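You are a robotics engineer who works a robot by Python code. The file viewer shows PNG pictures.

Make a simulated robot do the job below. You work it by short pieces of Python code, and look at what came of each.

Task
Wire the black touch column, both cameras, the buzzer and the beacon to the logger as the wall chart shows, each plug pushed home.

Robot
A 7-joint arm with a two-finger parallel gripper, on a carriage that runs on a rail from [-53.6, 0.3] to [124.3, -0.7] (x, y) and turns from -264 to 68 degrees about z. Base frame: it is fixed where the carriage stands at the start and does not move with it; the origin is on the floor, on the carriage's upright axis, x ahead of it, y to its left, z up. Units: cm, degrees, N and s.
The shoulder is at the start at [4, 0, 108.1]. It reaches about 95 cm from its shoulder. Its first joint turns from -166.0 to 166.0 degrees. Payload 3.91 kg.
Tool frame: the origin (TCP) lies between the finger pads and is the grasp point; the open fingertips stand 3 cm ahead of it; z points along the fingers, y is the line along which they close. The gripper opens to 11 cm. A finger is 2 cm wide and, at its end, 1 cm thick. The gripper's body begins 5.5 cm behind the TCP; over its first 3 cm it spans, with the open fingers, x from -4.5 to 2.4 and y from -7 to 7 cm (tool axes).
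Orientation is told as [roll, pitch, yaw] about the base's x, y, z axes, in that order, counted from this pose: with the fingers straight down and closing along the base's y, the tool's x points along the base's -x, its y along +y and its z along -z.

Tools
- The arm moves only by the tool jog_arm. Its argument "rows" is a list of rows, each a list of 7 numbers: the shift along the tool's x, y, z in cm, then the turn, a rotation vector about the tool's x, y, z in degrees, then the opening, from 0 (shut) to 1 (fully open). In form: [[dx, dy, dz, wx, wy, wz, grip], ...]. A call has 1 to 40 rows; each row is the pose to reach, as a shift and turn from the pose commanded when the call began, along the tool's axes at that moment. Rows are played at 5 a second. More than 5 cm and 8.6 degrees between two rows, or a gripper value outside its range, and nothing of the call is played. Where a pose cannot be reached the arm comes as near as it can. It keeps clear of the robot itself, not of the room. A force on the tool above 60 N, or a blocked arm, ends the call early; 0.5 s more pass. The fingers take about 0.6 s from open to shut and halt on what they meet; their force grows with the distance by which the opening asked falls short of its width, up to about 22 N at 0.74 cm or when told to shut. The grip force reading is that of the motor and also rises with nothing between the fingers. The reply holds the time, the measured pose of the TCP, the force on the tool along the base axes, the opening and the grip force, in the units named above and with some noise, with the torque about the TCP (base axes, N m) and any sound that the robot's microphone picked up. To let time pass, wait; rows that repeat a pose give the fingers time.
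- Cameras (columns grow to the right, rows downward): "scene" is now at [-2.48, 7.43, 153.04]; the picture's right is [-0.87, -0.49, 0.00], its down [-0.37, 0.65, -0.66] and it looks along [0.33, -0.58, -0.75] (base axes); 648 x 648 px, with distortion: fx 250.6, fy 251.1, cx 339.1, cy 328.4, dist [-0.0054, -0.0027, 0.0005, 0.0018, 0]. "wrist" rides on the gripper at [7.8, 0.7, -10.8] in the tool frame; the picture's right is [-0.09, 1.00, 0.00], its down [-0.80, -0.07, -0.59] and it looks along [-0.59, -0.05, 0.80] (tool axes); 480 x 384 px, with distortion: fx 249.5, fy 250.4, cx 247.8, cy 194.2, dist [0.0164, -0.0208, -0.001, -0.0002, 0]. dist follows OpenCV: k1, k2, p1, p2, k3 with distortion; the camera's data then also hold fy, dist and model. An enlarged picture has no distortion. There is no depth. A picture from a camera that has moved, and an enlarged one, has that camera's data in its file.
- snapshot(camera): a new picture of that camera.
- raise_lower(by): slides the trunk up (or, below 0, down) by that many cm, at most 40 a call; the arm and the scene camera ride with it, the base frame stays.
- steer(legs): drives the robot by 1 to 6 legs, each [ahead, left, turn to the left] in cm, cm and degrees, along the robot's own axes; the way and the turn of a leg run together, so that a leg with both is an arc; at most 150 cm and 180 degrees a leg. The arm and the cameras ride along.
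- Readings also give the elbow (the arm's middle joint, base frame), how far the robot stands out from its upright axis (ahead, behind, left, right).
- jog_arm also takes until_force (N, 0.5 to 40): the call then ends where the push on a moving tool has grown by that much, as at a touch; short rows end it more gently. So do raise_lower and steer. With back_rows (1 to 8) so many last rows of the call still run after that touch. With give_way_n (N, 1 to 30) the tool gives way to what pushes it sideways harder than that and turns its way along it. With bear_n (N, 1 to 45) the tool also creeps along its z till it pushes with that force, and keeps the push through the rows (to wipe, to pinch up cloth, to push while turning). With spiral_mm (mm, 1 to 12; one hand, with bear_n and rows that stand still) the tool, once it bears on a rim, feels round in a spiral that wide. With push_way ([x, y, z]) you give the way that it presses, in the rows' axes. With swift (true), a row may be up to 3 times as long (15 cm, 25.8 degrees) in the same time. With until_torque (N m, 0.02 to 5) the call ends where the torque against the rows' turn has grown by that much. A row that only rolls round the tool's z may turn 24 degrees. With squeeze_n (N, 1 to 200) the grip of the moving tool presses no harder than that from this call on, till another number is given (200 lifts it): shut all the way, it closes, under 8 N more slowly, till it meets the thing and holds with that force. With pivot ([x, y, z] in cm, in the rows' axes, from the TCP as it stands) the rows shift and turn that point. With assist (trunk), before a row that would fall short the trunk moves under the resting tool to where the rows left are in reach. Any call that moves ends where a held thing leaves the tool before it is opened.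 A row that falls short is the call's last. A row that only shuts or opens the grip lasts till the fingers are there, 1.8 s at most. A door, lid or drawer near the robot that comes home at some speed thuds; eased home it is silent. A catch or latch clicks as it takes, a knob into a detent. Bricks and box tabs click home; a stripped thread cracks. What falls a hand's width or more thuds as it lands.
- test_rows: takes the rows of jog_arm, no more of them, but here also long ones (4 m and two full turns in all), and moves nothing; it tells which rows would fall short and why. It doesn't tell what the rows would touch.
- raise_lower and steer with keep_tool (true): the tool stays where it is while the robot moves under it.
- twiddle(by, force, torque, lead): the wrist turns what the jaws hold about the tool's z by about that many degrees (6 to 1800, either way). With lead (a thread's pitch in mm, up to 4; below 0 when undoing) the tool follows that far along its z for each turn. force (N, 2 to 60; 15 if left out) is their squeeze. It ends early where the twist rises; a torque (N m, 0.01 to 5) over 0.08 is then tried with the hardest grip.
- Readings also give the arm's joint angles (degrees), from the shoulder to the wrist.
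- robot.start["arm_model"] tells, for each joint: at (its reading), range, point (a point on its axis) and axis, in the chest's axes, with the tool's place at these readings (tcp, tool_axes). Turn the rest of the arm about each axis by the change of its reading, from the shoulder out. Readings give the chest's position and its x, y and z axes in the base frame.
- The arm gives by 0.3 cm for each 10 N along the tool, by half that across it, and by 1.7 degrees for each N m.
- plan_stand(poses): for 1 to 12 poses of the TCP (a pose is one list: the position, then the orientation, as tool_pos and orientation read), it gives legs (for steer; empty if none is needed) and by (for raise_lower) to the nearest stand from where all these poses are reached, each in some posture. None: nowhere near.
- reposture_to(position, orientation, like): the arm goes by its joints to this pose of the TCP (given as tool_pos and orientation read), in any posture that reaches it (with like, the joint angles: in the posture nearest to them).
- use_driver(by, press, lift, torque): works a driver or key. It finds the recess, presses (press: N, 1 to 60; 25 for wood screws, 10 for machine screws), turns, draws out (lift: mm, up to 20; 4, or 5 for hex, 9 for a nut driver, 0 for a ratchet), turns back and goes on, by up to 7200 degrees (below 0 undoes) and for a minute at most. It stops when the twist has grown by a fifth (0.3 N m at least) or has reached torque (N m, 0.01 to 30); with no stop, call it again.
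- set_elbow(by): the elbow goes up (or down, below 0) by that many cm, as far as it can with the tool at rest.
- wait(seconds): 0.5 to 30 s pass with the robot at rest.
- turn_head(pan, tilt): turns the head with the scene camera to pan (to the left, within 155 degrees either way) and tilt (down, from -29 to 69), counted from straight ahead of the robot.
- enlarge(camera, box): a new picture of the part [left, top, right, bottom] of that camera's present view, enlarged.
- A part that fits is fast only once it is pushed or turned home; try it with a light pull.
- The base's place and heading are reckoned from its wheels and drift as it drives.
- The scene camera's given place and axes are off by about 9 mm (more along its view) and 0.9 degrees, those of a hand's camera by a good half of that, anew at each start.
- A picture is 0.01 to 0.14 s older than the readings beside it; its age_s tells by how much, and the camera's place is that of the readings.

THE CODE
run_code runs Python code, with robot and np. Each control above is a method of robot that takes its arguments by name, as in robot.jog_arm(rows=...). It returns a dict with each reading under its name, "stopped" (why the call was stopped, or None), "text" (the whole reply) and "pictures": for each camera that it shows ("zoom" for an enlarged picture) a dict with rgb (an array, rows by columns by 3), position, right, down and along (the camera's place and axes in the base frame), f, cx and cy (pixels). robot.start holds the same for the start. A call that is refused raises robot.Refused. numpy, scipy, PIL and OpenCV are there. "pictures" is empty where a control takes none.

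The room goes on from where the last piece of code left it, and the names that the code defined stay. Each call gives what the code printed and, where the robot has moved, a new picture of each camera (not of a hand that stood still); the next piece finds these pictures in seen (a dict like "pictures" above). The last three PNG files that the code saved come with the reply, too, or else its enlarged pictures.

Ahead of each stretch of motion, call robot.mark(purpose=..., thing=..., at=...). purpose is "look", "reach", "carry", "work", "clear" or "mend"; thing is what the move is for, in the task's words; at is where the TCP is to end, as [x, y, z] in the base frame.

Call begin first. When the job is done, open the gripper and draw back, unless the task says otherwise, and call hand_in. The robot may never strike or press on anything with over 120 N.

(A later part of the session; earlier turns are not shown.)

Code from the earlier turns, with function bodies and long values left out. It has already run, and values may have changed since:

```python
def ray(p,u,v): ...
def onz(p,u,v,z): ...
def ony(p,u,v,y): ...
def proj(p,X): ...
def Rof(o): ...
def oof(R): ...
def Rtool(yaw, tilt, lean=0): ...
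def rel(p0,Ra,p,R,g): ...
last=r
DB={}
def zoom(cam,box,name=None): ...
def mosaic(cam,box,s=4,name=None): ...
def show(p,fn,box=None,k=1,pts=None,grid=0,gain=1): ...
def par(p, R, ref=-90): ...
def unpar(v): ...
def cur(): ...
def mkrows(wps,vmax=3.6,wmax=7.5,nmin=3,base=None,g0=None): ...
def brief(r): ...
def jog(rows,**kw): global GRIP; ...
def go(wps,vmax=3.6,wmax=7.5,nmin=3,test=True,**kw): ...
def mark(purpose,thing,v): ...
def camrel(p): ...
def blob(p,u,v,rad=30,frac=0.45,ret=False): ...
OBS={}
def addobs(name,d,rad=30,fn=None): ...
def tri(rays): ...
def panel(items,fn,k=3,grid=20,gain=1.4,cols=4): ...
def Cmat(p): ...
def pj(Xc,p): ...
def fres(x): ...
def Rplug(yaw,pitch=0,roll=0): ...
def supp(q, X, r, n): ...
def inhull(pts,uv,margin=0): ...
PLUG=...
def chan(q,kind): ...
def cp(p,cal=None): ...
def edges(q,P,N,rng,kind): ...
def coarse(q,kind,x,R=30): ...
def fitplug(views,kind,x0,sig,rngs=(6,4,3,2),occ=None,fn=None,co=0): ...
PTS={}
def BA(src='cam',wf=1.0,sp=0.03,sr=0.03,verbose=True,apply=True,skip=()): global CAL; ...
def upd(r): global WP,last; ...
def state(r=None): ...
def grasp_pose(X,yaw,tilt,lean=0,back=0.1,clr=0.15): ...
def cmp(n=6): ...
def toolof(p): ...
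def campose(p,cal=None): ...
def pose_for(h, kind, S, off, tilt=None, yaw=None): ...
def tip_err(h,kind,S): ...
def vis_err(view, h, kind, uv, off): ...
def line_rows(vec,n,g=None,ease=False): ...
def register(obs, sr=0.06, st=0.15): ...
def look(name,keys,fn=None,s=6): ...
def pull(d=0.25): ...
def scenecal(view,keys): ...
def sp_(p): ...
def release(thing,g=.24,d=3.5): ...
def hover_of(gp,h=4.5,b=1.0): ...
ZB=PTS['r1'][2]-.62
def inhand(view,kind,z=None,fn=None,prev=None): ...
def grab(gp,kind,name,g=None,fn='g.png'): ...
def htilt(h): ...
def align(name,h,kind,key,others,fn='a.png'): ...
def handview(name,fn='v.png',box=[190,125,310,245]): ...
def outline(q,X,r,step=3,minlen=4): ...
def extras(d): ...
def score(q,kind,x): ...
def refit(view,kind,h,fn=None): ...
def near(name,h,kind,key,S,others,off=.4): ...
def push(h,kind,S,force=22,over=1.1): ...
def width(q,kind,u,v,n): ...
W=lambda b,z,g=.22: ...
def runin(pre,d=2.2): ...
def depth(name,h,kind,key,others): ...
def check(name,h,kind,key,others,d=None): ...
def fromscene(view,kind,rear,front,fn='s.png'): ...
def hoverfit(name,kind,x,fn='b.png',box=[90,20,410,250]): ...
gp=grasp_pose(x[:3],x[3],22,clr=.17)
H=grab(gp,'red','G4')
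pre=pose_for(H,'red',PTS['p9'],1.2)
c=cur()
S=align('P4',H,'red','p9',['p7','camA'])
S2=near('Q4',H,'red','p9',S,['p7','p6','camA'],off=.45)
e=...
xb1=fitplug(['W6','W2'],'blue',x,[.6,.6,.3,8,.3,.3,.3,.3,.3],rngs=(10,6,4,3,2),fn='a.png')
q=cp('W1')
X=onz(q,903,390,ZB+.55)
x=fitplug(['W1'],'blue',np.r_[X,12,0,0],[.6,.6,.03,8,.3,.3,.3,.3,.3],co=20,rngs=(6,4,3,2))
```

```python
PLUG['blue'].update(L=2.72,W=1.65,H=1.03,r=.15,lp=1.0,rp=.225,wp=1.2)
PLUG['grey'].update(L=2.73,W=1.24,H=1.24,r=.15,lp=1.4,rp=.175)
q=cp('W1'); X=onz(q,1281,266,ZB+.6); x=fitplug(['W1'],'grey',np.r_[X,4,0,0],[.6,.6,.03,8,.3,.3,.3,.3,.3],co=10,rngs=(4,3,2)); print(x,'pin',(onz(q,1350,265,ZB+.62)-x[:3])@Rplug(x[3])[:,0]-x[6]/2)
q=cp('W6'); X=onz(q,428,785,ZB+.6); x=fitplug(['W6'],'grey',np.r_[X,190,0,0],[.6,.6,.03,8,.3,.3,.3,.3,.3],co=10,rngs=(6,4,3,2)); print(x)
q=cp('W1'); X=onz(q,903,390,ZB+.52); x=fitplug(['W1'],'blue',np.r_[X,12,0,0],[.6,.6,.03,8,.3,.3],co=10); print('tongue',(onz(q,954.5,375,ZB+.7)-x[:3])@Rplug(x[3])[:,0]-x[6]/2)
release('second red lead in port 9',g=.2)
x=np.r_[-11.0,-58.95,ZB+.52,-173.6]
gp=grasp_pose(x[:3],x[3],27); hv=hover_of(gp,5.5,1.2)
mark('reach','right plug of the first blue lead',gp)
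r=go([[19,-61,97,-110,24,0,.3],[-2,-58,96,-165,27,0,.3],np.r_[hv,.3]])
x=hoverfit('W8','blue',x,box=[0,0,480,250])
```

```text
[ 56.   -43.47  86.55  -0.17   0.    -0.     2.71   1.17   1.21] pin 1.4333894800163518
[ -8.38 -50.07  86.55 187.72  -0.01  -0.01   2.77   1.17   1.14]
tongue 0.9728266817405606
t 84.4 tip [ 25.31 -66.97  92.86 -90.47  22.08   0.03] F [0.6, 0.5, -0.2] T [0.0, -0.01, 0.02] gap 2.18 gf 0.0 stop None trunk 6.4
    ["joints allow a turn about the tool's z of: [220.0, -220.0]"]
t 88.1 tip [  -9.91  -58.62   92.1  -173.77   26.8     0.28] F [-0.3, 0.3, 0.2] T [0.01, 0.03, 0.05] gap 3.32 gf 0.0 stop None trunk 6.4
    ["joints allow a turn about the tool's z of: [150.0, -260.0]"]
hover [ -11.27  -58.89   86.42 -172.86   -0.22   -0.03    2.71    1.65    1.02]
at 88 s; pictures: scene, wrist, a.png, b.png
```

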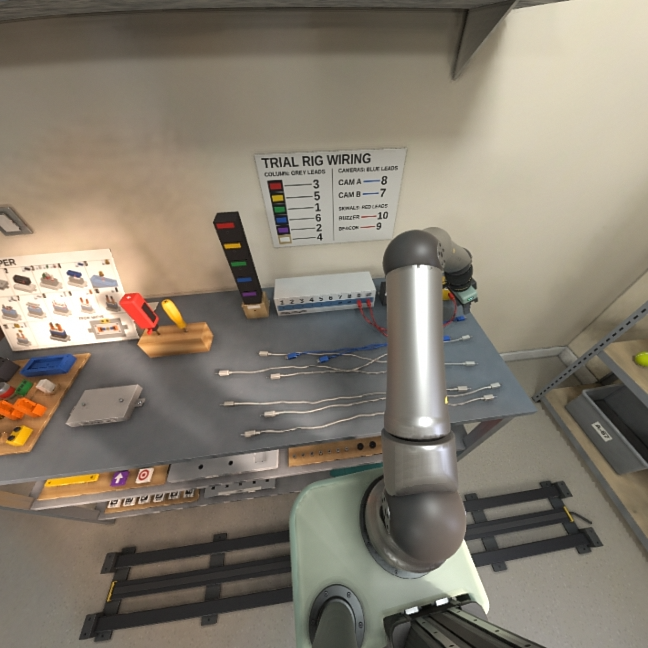

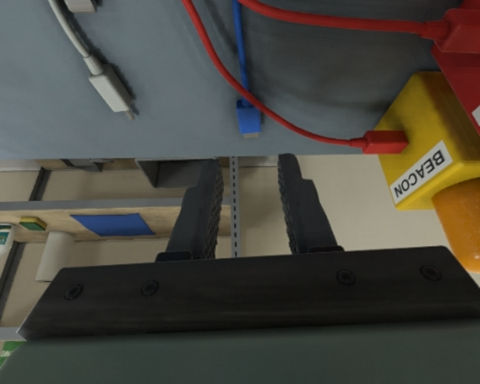

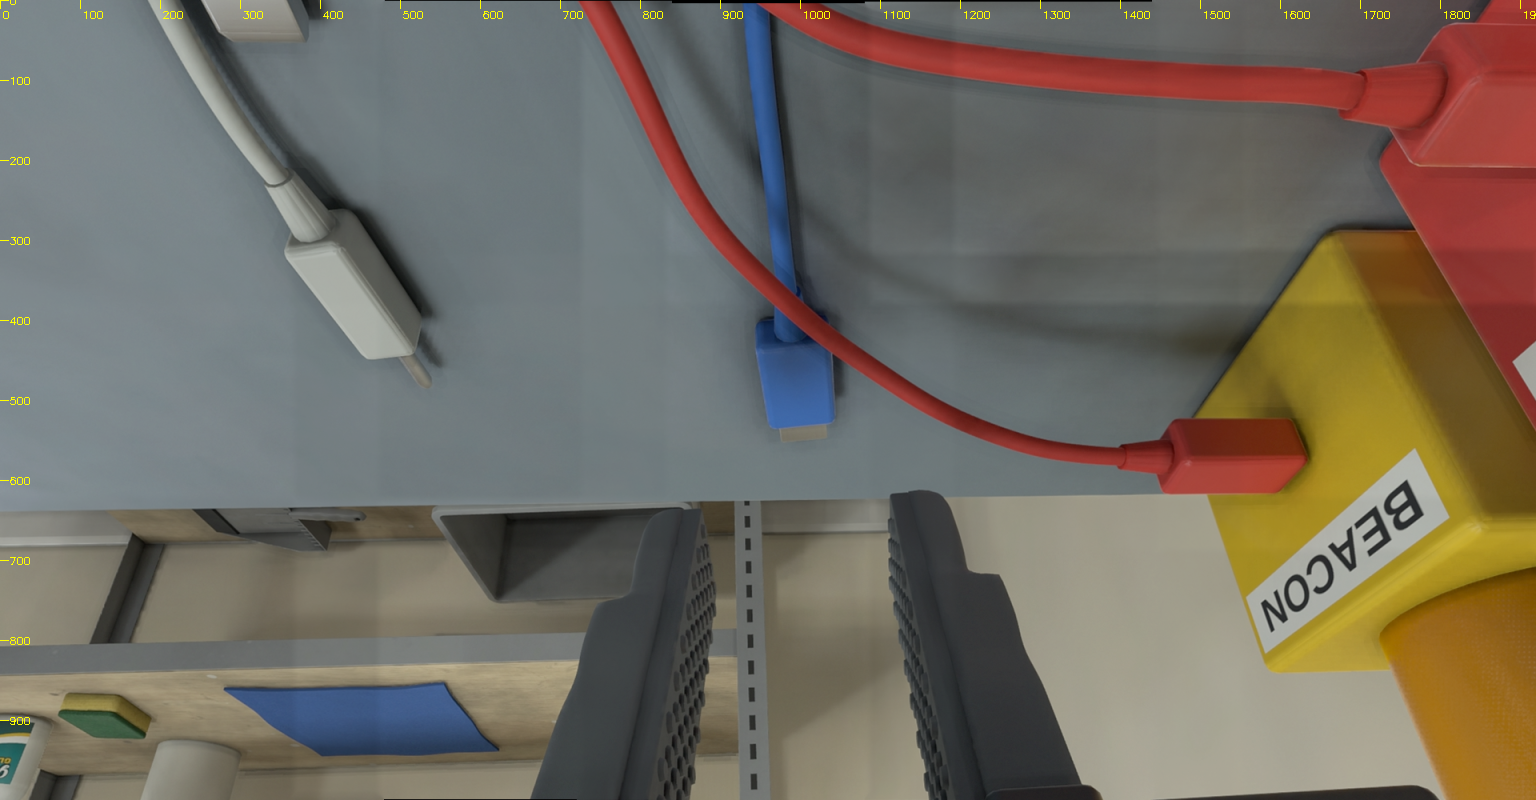

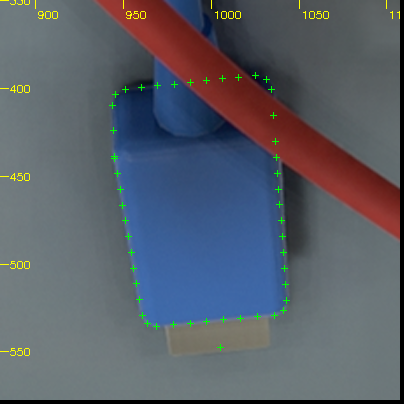

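```python
q=cp('W8')
for uv,z in (((1300,555),89.2),((1200,520),89),((1100,460),88.7),((1000,380),88.4),((900,290),88),((820,150),87.6),((750,10),87.3)): print(onz(q,*uv,z))
gp=grasp_pose(x[:3],x[3],27,back=.1,clr=.13); print(gp)
dv=-Rplug(gp[3])[:,0]
W=lambda b,z,g=.27:np.r_[gp[:2]+b*dv[:2],gp[2]+z,gp[3:6],g]
rows,V=mkrows([W(-.3,3.4),W(-.2,1.5),W(0,0)],vmax=1.0)
r=jog(rows,until_force=4)
if not r['stopped']:
    r=jog([[0,0,0,0,0,0,0]])
m=mosaic('wrist',[170,110,330,238],6,'G5'); show(m,'a.png',gain=1.3,grid=100)
H=inhand('G5','blue',fn='b.png')
```

```text
[-10.56 -64.08  89.2 ]
[ -9.86 -62.17  89.  ]
[ -8.77 -60.36  88.7 ]
[ -7.44 -58.72  88.4 ]
[ -6.24 -57.3   88.  ]
[ -4.57 -56.38  87.6 ]
[ -3.19 -55.74  87.3 ]
[ -11.17  -58.88   86.52 -172.86   27.      0.  ]
t 91.3 tip [ -11.14  -58.98   86.44 -172.79   26.98   -0.14] F [-1.0, -0.1, 1.3] T [0.0, -0.04, 0.02] gap 3.06 gf 0.1 stop None trunk 6.4
    ["joints allow a turn about the tool's z of: [150.0, -270.0]"]
t 91.8 tip [ -11.13  -58.98   86.44 -172.79   26.98   -0.13] F [-0.2, 0.9, -0.6] T [0.06, 0.0, -0.04] gap 1.58 gf 22.1 stop None trunk 6.4
    ['mean force: [0.07, -0.12, 0.64]', "joints allow a turn about the tool's z of: [150.0, -270.0]"]
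plug [ -11.2   -58.98   86.39 -172.95   -1.01   -0.18    2.72    1.65    1.03] in hand [-0.04 -0.01  3.07] axis [-0.88 -0.    0.47] tilt 27.99
at 92 s; pictures: scene, wrist, a.png, b.png
```

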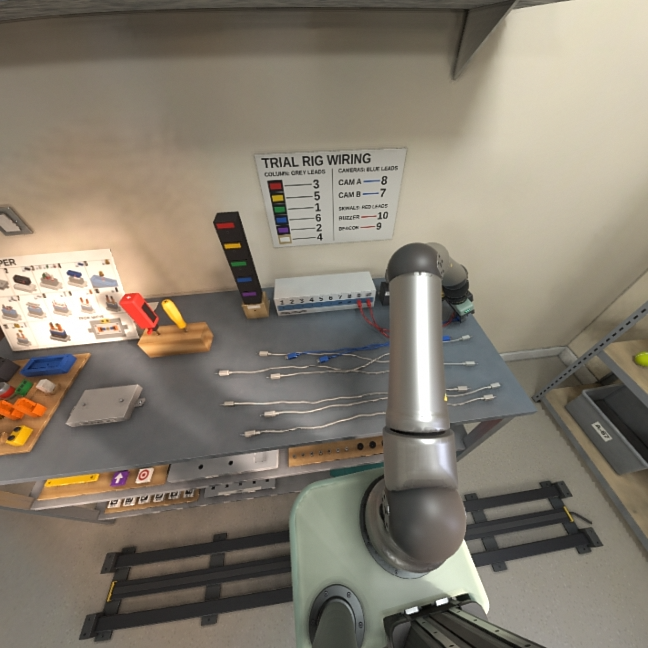

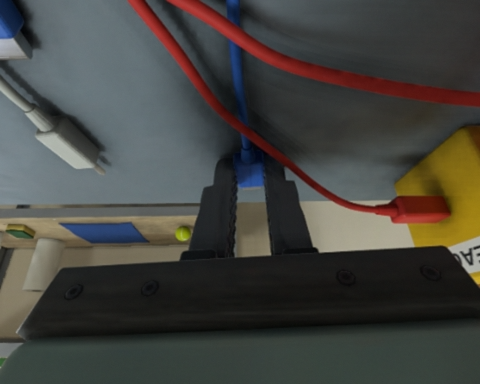

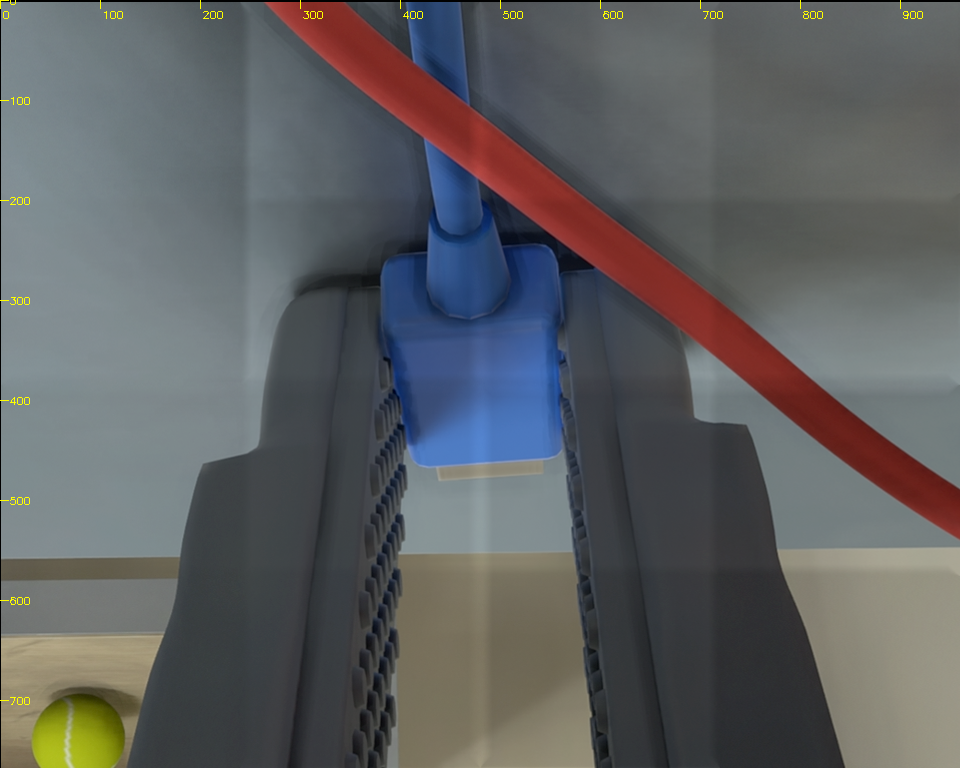

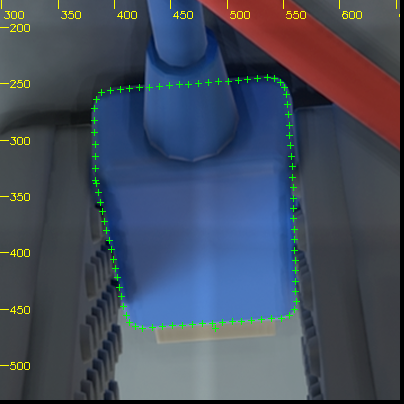

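```python
PLUG['blue'].update(L=2.70,W=1.62,H=1.0)
def inhand(view,kind,z=None,fn=None):
    p=DB[view]; t,Rt=toolof(p); v=par(t,Rt); d=PLUG[kind]
    x0=np.r_[v[:2],(ZB+.01+d['H']/2 if z is None else z)+d['W']/2*abs(np.sin(np.radians(v[5]))),v[3],0,v[5]]; x=fitplug([view],kind,x0,[.4,.4,.06,.2,.15,.2,.01,.02,.01],co=40,fn=fn)
    h=(Rt.T@(x[:3]-t),Rt.T@Rplug(*x[3:6])); print('plug',x,'in hand',h[0],'axis',h[1][:,0],'tilt',round(htilt(h),2)); return h
H=inhand('G5','blue'); c=cur()
mark('carry','first blue lead to CAM A',pose_for(H,'blue',PTS['camA'],-1))
r=go([c+[-.4,.8,1.0,0,0,0],[-11.8,-53,89.3,-180,27,0],[-10.5,-45,91.5,-188,27,0],[-5,-42,96,-175,27,0]],vmax=2.6)
ms=mosaic('scene',[290,270,510,400],6,'S4'); show(ms,'a.png',grid=100);
```

```text
plug [ -11.12  -58.97   86.44 -172.89   -0.04   -0.15    2.7     1.64    0.99] in hand [ 0.01 -0.01  2.99] axis [-0.89 -0.    0.45] tilt 27.02
t 93.9 tip [ -10.54  -45.65   91.03 -187.36   27.09    0.26] F [-0.1, 0.7, 0.5] T [-0.07, 0.0, 0.04] gap 0.0 gf 15.9 stop stopped in row 9: the held thing left the tool; the commanded pose is now the measured one trunk 6.4
    ["joints allow a turn about the tool's z of: [160.0, -280.0]", 'stopped in row 9: the held thing left the tool; the commanded pose is now the measured one']
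at 94 s; pictures: scene, wrist, a.png
```

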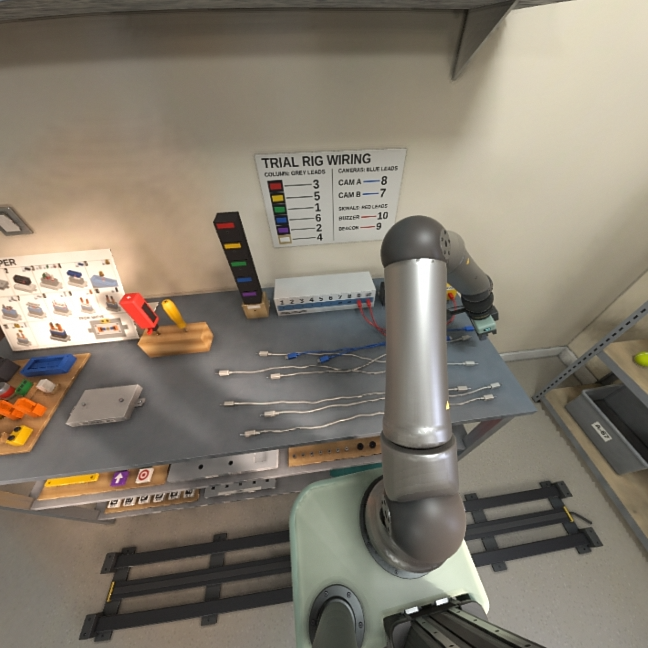

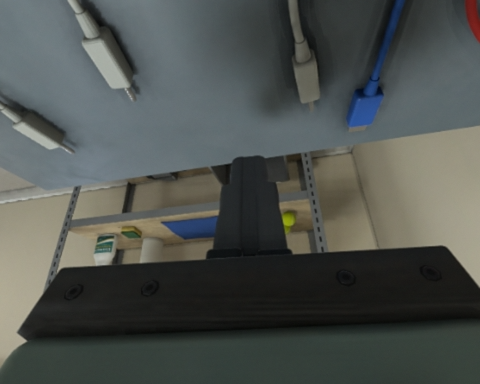

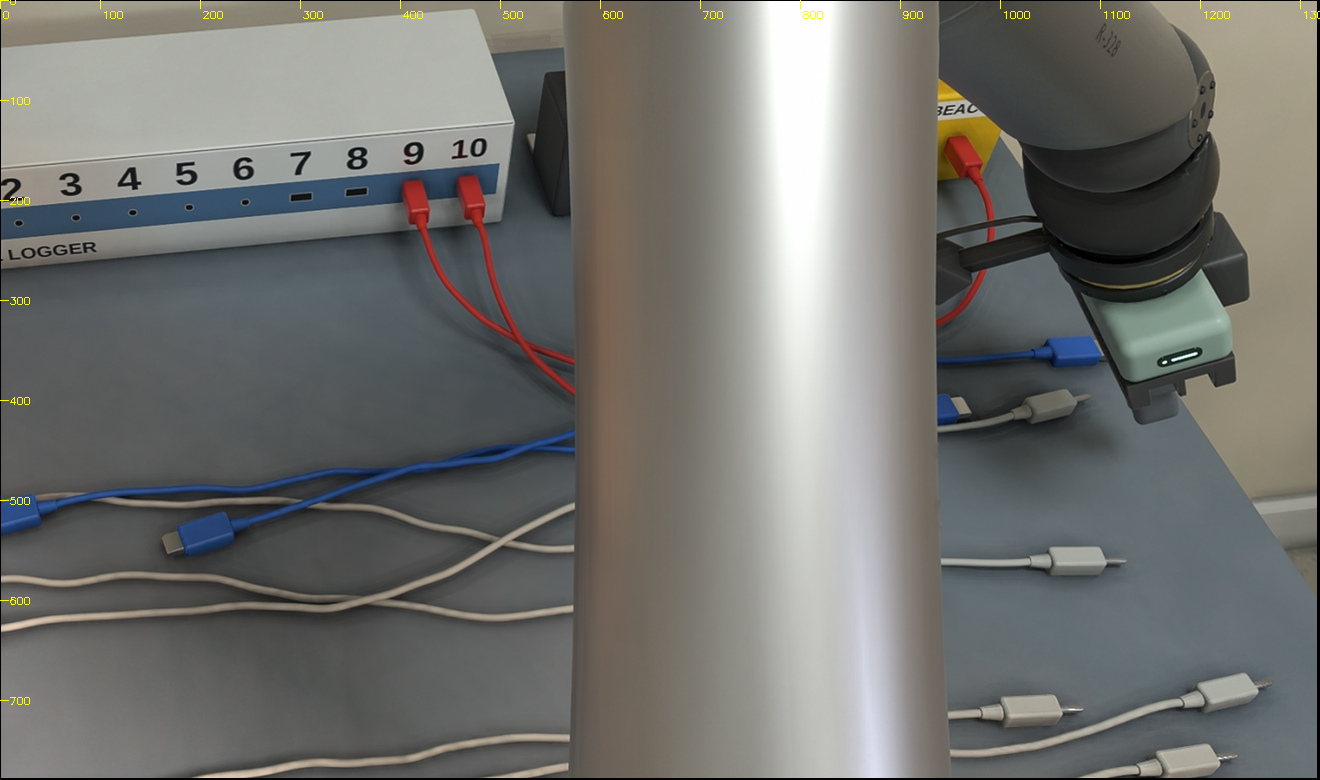

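```python
m=mosaic('wrist',[0,0,480,200],4,'W9'); show(m,'a.png',grid=100,gain=1.3,k=.7)
q=cp('W9'); X=onz(q,1462,430,ZB+.5); x=fitplug(['W9'],'blue',np.r_[X,-180,0,0],[.6,.6,.05,8,.3,.3],co=30,rngs=(10,6,4,3,2)); print(x); xb=x
ms=mosaic('scene',[430,270,520,360],6,'S5'); q=sp_('S5'); t,R=state()
B=np.array([[a,b,c] for a in(-4.5,2.4) for b in(-5.7,5.7) for c in (-5.5,)]+[[-4.5,b,c] for b in (-2,2) for c in (-5.5,-8.5)]+[[a,-1,3] for a in(-1,1)])
uv=proj(q,t+B@R.T); print(np.c_[B,uv]); show(ms,'b.png',k=2.4,pts=uv,grid=50,gain=1.4)
# lens and head of the cameras
q=cp('W2'); panel([('W2',(1060,880),(220,220)),('S1',(1130,470),(140,140))],'c.png',k=3,gain=1.6)
```

```text
[ -11.82  -53.58   86.58 -184.14   -0.1    -0.12    2.7     1.62    1.  ]
[[ -4.5   -5.7   -5.5  449.52 370.7 ]
 [ -4.5    5.7   -5.5  350.03 203.6 ]
 [  2.4   -5.7   -5.5  289.83 414.56]
 [  2.4    5.7   -5.5  208.43 248.15]
 [ -4.5   -2.    -5.5  414.94 312.62]
 [ -4.5   -2.    -8.5  413.01 273.85]
 [ -4.5    2.    -5.5  380.11 254.13]
 [ -4.5    2.    -8.5  377.3  215.17]
 [ -1.    -1.     3.   338.87 416.6 ]
 [  1.    -1.     3.   298.3  427.61]]
at 94 s; pictures: a.png, b.png, c.png
```

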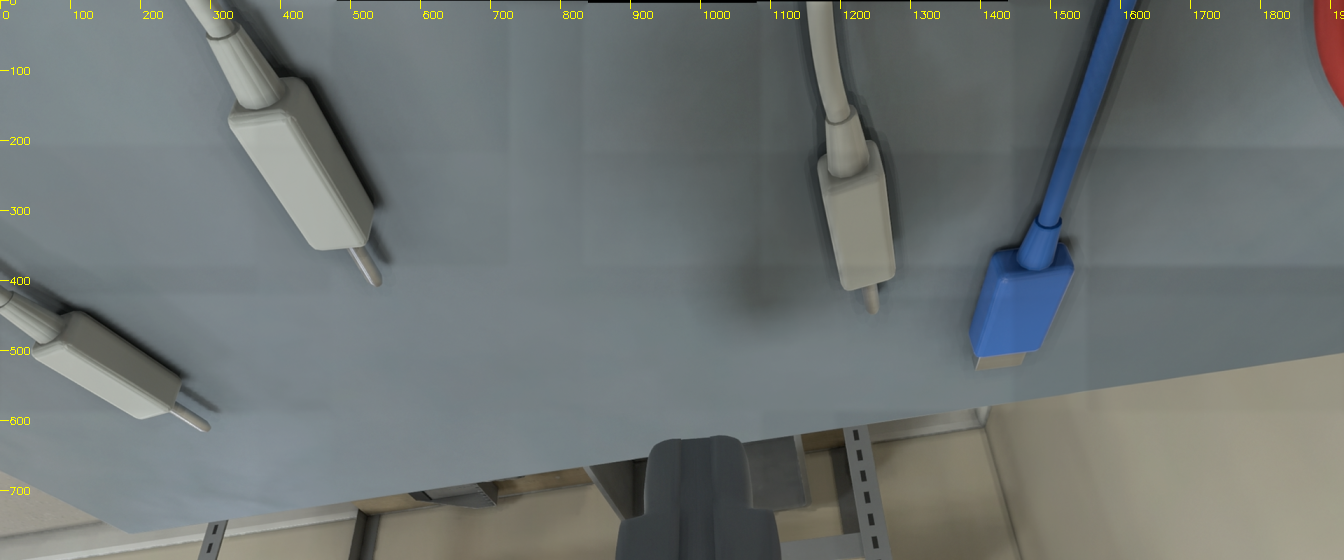

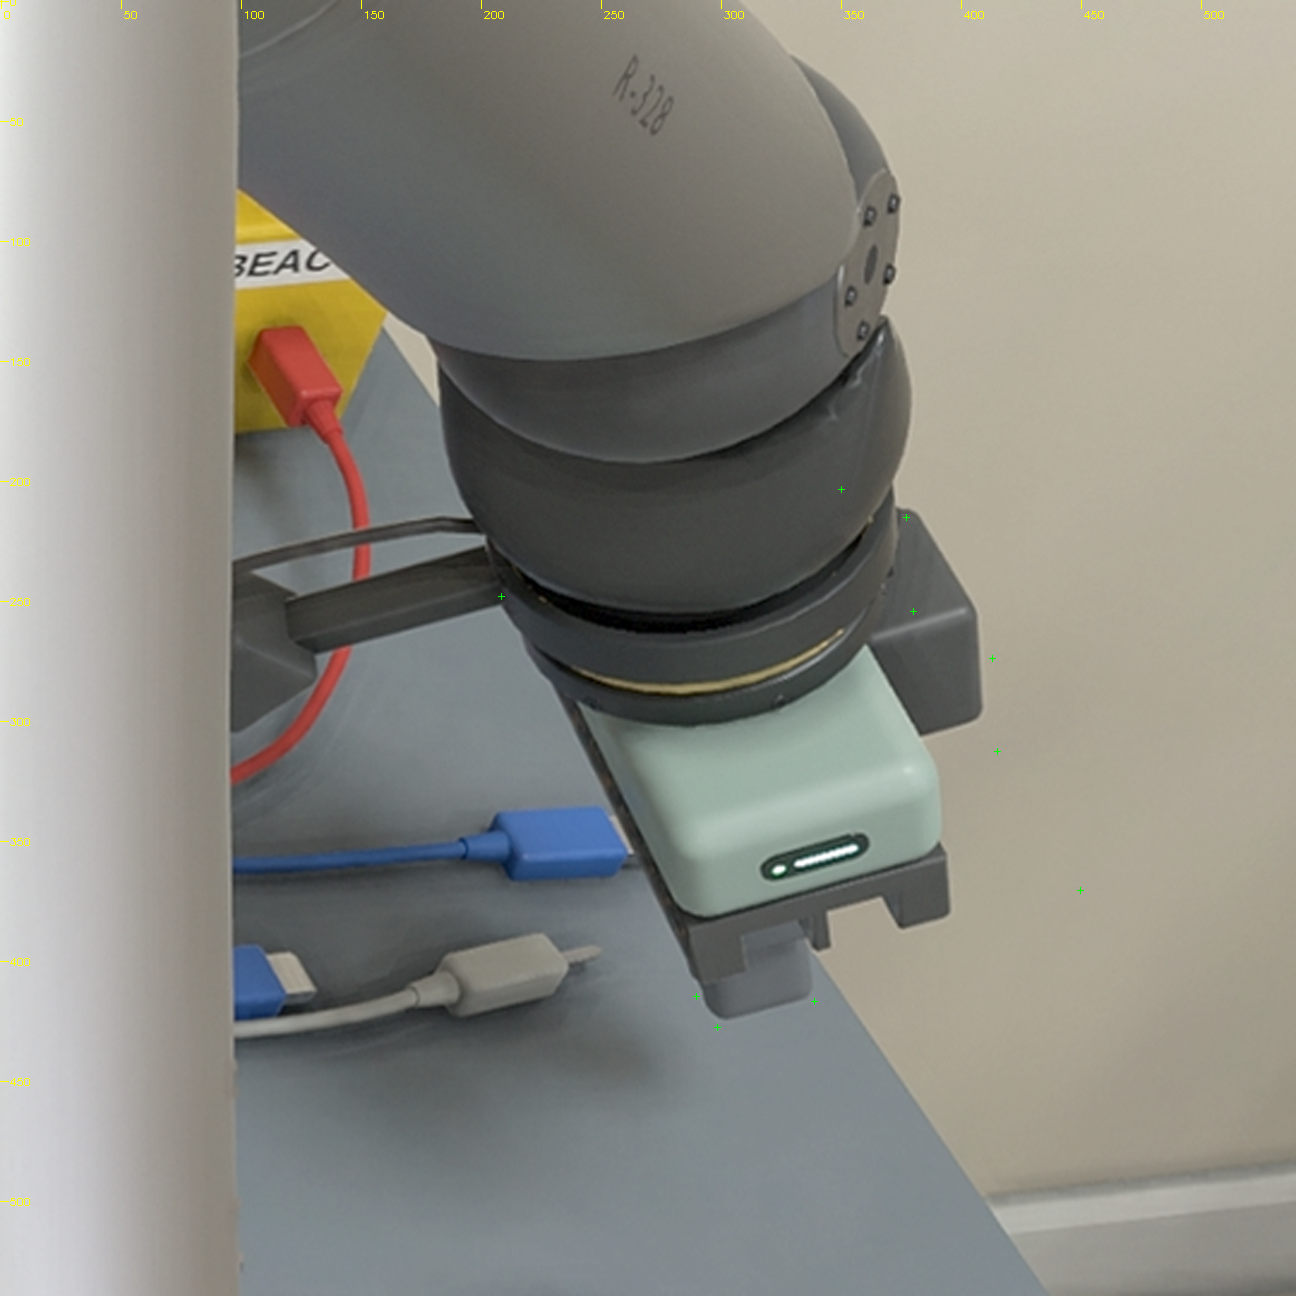

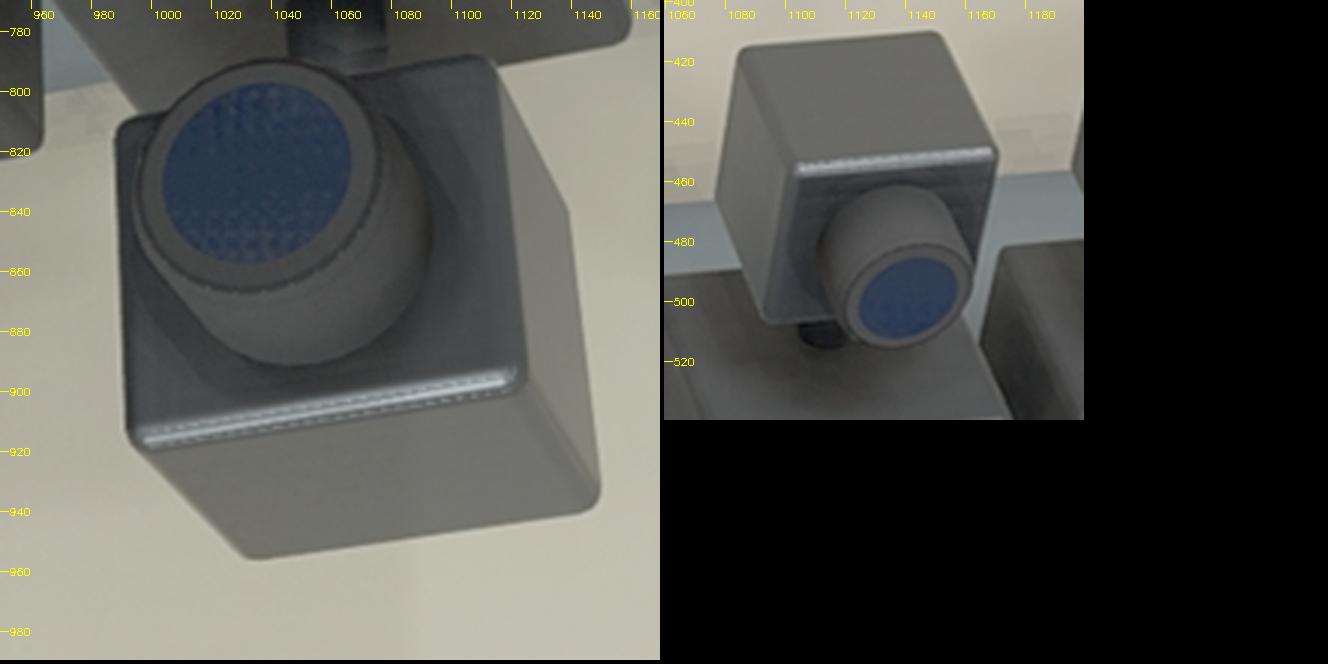

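```python
a_,b_=cp('W2'),sp_('S1')
Lc,e=tri([ray(a_,1036,828),ray(b_,1141,498)]); print('lens',Lc,e,'radius',40.5*((Lc-a_['position'])@a_['along'])/1000)
print('head top front',tri([ray(a_,1058,905),ray(b_,1135,453)])); print(PTS['camA'])
print('lens B',tri([ray(cp('W1'),162,952),ray(cp('W2'),807,873)]),PTS['camB'])
for tilt in (12,15,18,20,22,25):
  for back in (.1,.5):
    th=np.radians(tilt); Gz=PTS['camA'][2]-.5+.04+.96*np.sin(th); Gy=PTS['camA'][1]+1.35+back
    pts=[(Gy-(x_*np.cos(th)-8.5*np.sin(th)),Gz+x_*np.sin(th)+8.5*np.cos(th)) for x_ in np.linspace(-2.4,4.5,40)]; pts=np.array(pts)
    dl=np.hypot(np.maximum(pts[:,0]-Lc[1],0),np.maximum(pts[:,1]-(Lc[2]+1.35),0)).min()
    print(tilt,back,'corner',pts[-1],'lens gap',dl.round(2),'front corner overlap',round(1-.04-2*.96*np.sin(th),2))
```

```text
lens [ 12.37 -69.43  97.35] [0.03, 0.03] radius 1.2366125218300033
head top front (array([ 12.37, -71.57,  99.07]), [0.07, 0.07])
[ 12.46 -69.85  89.39]
lens B (array([  4.73, -69.21,  97.46]), [0.15, 0.15]) [  4.74 -69.8   89.39]
12 0.1 corner [-71.03  98.38] lens gap 0.0 front corner overlap 0.56
12 0.5 corner [-70.63  98.38] lens gap 0.0 front corner overlap 0.56
15 0.1 corner [-70.54  98.56] lens gap 0.0 front corner overlap 0.46
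15 0.5 corner [-70.14  98.56] lens gap 0.0 front corner overlap 0.46
18 0.1 corner [-70.05  98.7 ] lens gap 0.0 front corner overlap 0.37
18 0.5 corner [-69.65  98.7 ] lens gap 0.0 front corner overlap 0.37
20 0.1 corner [-69.72  98.79] lens gap 0.03 front corner overlap 0.3
20 0.5 corner [-69.32  98.79] lens gap 0.14 front corner overlap 0.3
22 0.1 corner [-69.39  98.86] lens gap 0.17 front corner overlap 0.24
22 0.5 corner [-68.99  98.86] lens gap 0.47 front corner overlap 0.24
25 0.1 corner [-68.88  98.94] lens gap 0.6 front corner overlap 0.15
25 0.5 corner [-68.48  98.94] lens gap 0.98 front corner overlap 0.15
at 94 s; pictures: none, as the robot has not moved
```

```python
robot.mark(purpose='look',thing='blue lead under the red loops',at=[float(v) for v in last['tool_pos']])
r=upd(robot.turn_head(pan=-62,tilt=48)); s=robot.snapshot(camera='scene')['pictures']['scene']; print(s['position'])
uv=proj(s,np.array([[-15,-70,86],[25,-70,86],[-15,-40,86],[25,-40,86.]])); print(uv)
l,t=uv.min(0)-[10,25];rr,b=uv.max(0)+10
ms=mosaic('scene',[l,t,rr,b],6,'S6'); show(ms,'a.png',grid=100);
```

```text
[ 36.2    2.86 153.14]
[[253.53 291.05]
 [166.7  358.52]
 [312.15 317.62]
 [230.89 403.61]]
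at 96 s; pictures: scene, wrist, a.png
```

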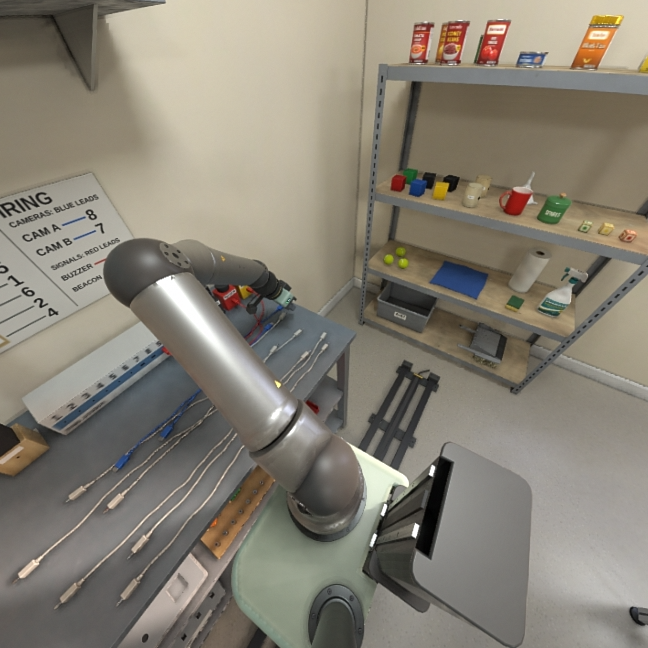

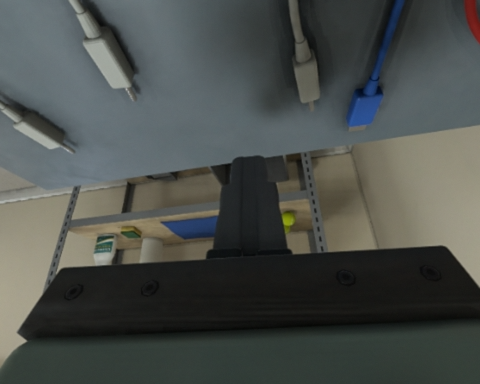

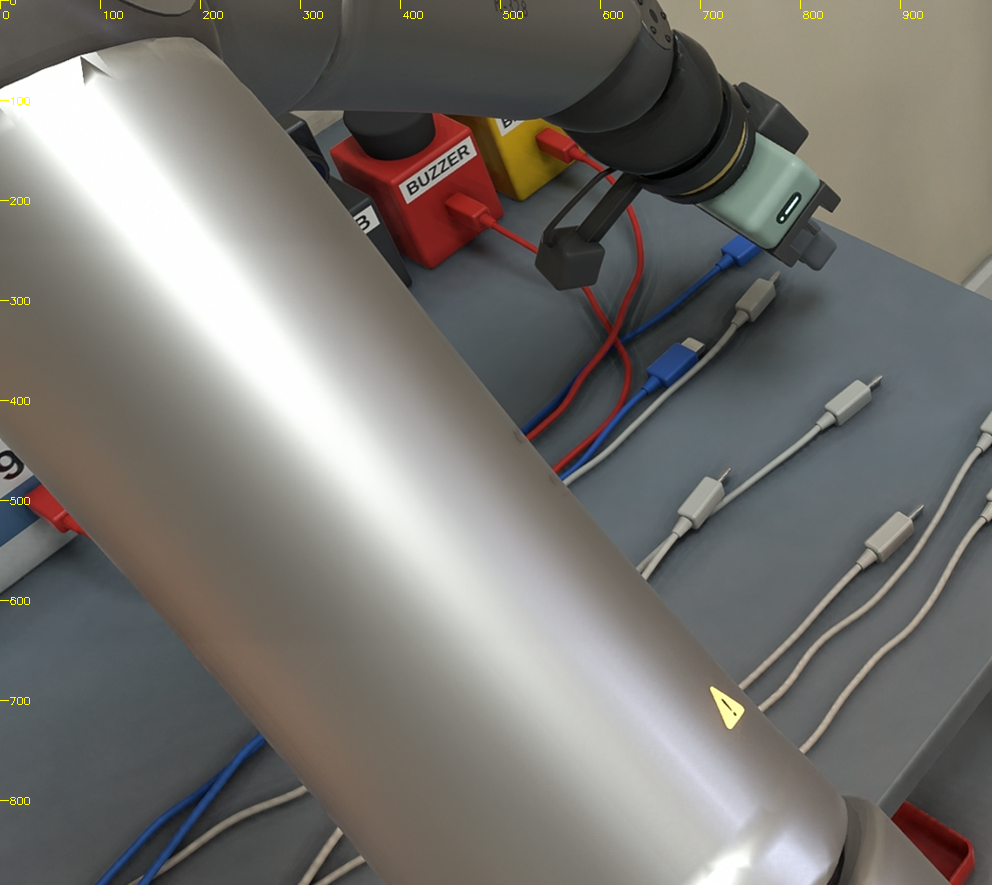

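```python
gp=grasp_pose(xb[:3],xb[3],21,back=.3,clr=.05); hv=hover_of(gp,3.2,.6)
mark('mend','right plug of the first blue lead',gp)
r=go([[-10.8,-50,90.8,-186,23,0,.2],np.r_[hv,.27]],vmax=2)
x=hoverfit('W10','blue',xb,box=[150,60,350,220])
gp=grasp_pose(x[:3],x[3],21,back=.3,clr=-.05); print(gp)
mid=gp.copy();mid[2]+=1.4
rows,V=mkrows([mid,gp],vmax=.8); r=jog(rows,until_force=2.5)
m=mosaic('wrist',[170,110,330,238],6,'G6a')
x3=fitplug(['G6a'],'blue',x[:6],[.3,.3,.3,2,.1,.3,.002,.002,.002],co=30,fn='c.png');print(x3, cur()[:3]-x3[:3])
```

```text
t 97.5 tip [ -10.92  -53.57   89.48 -184.21   21.      0.41] F [-0.2, -0.1, -0.4] T [0.0, 0.02, -0.01] gap 2.9 gf 0.0 stop None trunk 6.4
    ["joints allow a turn about the tool's z of: [150.0, -270.0]"]
hover [ -11.91  -53.75   86.51 -183.95   -0.09   -0.02    2.7     1.64    1.  ]
[ -11.61  -53.77   86.25 -183.95   21.      0.  ]
t 99.5 tip [ -11.59  -53.9    86.53 -183.87   20.94   -0.23] F [-0.6, 0.4, 0.4] T [-0.01, 0.0, 0.06] gap 2.9 gf 0.0 stop None trunk 6.4
    ["joints allow a turn about the tool's z of: [150.0, -270.0]"]
[ -11.71  -53.87   86.61 -184.39   -0.24   -0.09    2.7     1.62    1.  ] [ 0.12 -0.02 -0.09]
at 100 s; pictures: scene, wrist, a.png, b.png, c.png
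```

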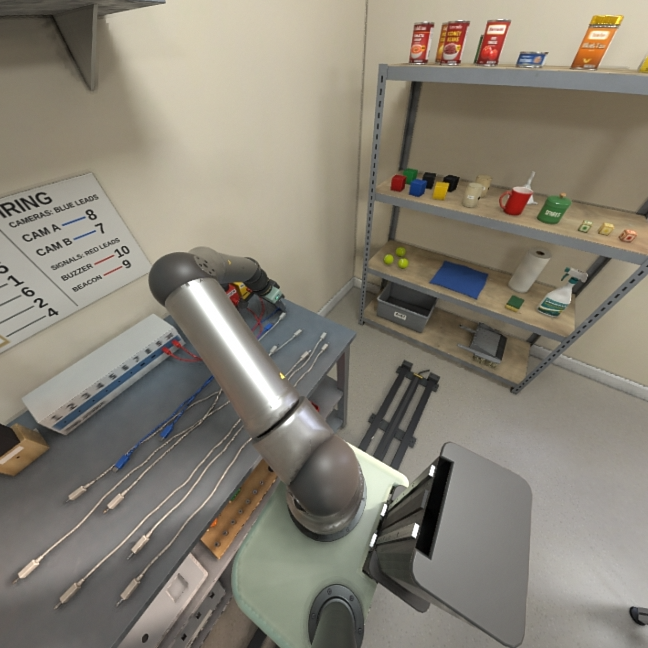

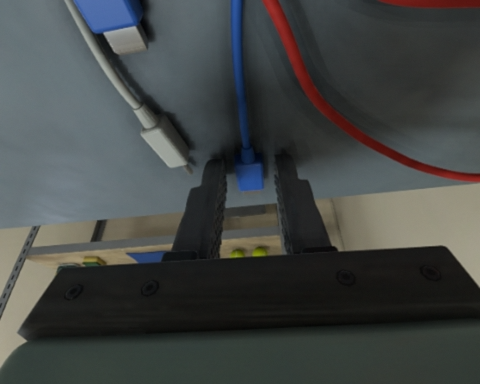

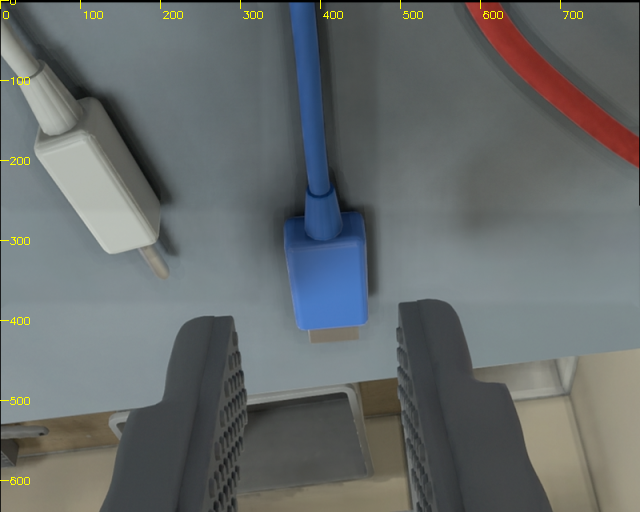

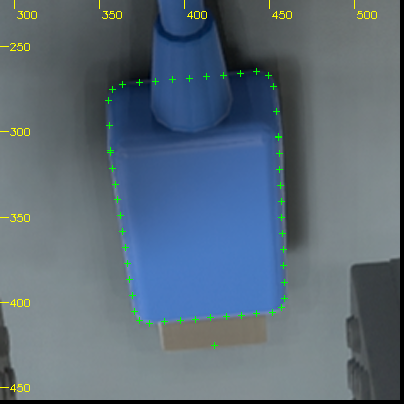

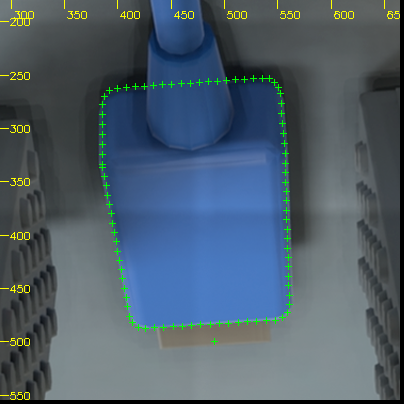

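```python
r=jog(line_rows([0,0,-.7],7),until_force=2.5)
m=mosaic('wrist',[170,110,330,238],6,'G6b')
x3=fitplug(['G6b'],'blue',x[:6],[.3,.3,.3,2,.1,.3,.002,.002,.002],co=30);print(x3, cur()[:3]-x3[:3])
r=jog([[0,0,0,0,0,0,0]])
m=mosaic('wrist',[170,110,330,238],6,'G6'); show(m,'a.png',gain=1.3,grid=100)
H=inhand('G6','blue',fn='b.png')
```

```text
t 100.7 tip [ -11.67  -53.82   86.41 -183.82   20.91   -0.19] F [0.7, 0.0, -0.3] T [-0.04, -0.02, -0.01] gap 2.9 gf 0.1 stop stopped in row 3: the force on the tool changed by as much as was asked; the commanded pose now lies on the row's line, as far along as the tool got trunk 6.4
    ["joints allow a turn about the tool's z of: [150.0, -270.0]", "stopped in row 3: the force on the tool changed by as much as was asked; the commanded pose now lies on the row's line, as far along as the tool got"]
[ -11.8   -53.86   86.61 -184.37   -0.24   -0.07    2.7     1.62    1.  ] [ 0.13  0.04 -0.2 ]
t 101.3 tip [ -11.79  -53.77   86.35 -183.8    20.86   -0.15] F [0.1, 0.7, 0.6] T [-0.03, 0.0, 0.0] gap 1.6 gf 22.2 stop None trunk 6.4
    ['mean force: [0.23, -0.23, 0.06]', "joints allow a turn about the tool's z of: [150.0, -270.0]"]
plug [ -11.96  -53.76   86.49 -184.03    0.03   -0.09    2.7     1.62    1.  ] in hand [-0.22 -0.    2.92] axis [-0.93 -0.    0.36] tilt 20.83
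at 101 s; pictures: scene, wrist, a.png, b.png
```

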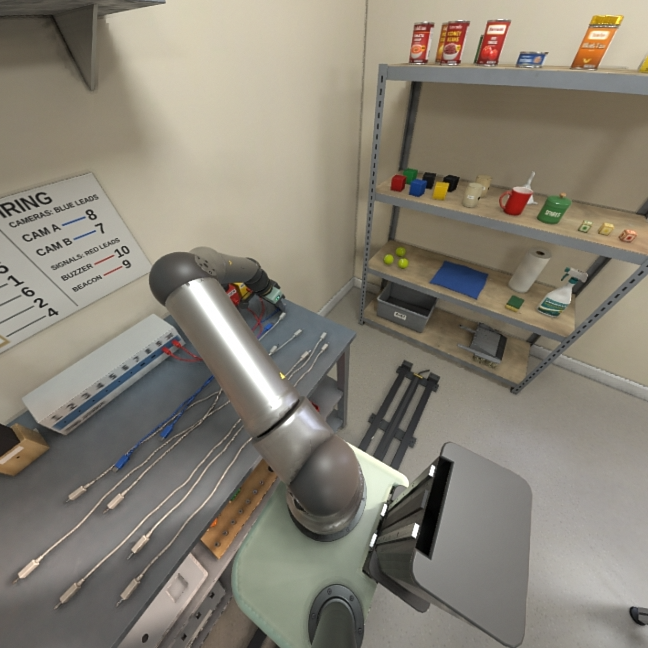

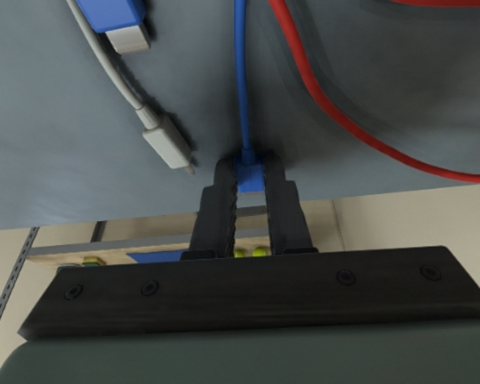

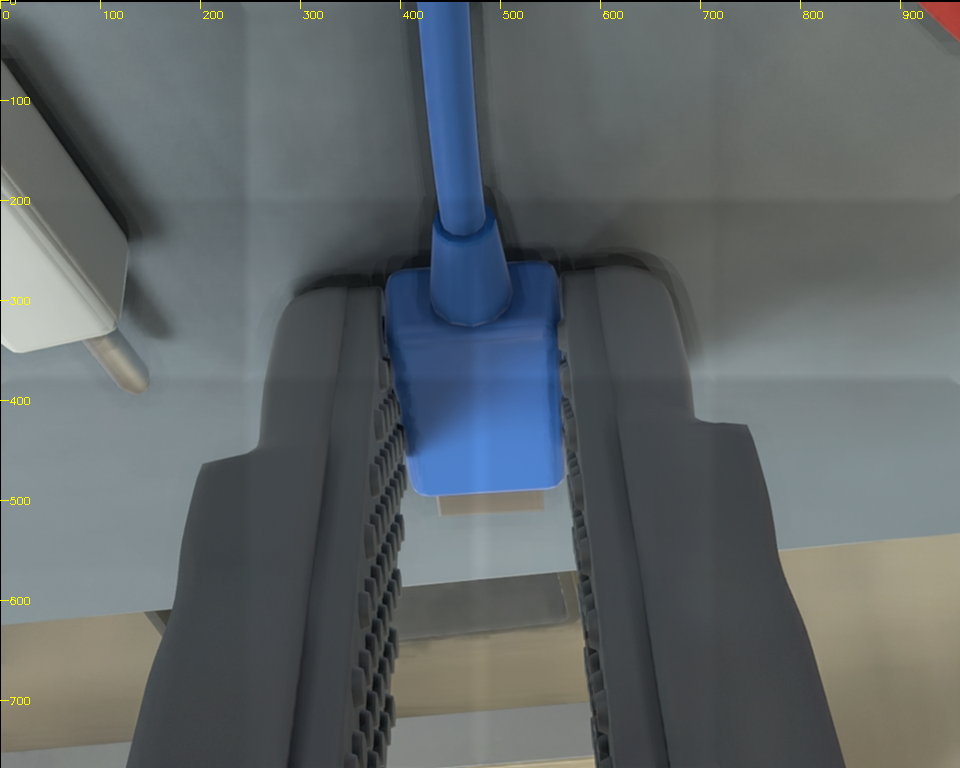

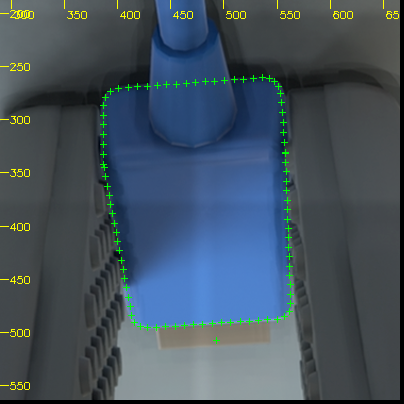

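```python
c=cur(); mark('carry','first blue lead to CAM A',pose_for(H,'blue',PTS['camA'],-1))
r=go([c+[.2,.4,1.0,0,0,0],[-10.8,-50.5,88.3,-192,21,0]],vmax=.6,until_force=3)
handview('C1'); H2=refit('C1','blue',H)
ms=mosaic('scene',[215,280,323,388],6,'S7'); show(ms,'a.png',grid=100,k=1.5);
```

```text
t 103.8 tip [ -10.64  -50.57   88.29 -191.95   20.99   -0.04] F [0.4, -0.2, 0.1] T [-0.03, 0.02, 0.01] gap 1.62 gf 21.9 stop None trunk 6.4
    ["joints allow a turn about the tool's z of: [140.0, -280.0]"]
[(38.2, 0.1), (38.1, 0.2), (38.1, 0.4), (38.2, 0.5), (38.1, 0.7), (38.0, 1.0)]
plug [-10.78 -50.53  88.46 167.69   0.05   0.11   2.7    1.62   1.  ] in hand [-0.19 -0.    2.89] was [-0.22 -0.    2.92] tilt 20.94 was 20.83
at 104 s; pictures: scene, wrist, v.png, a.png
```

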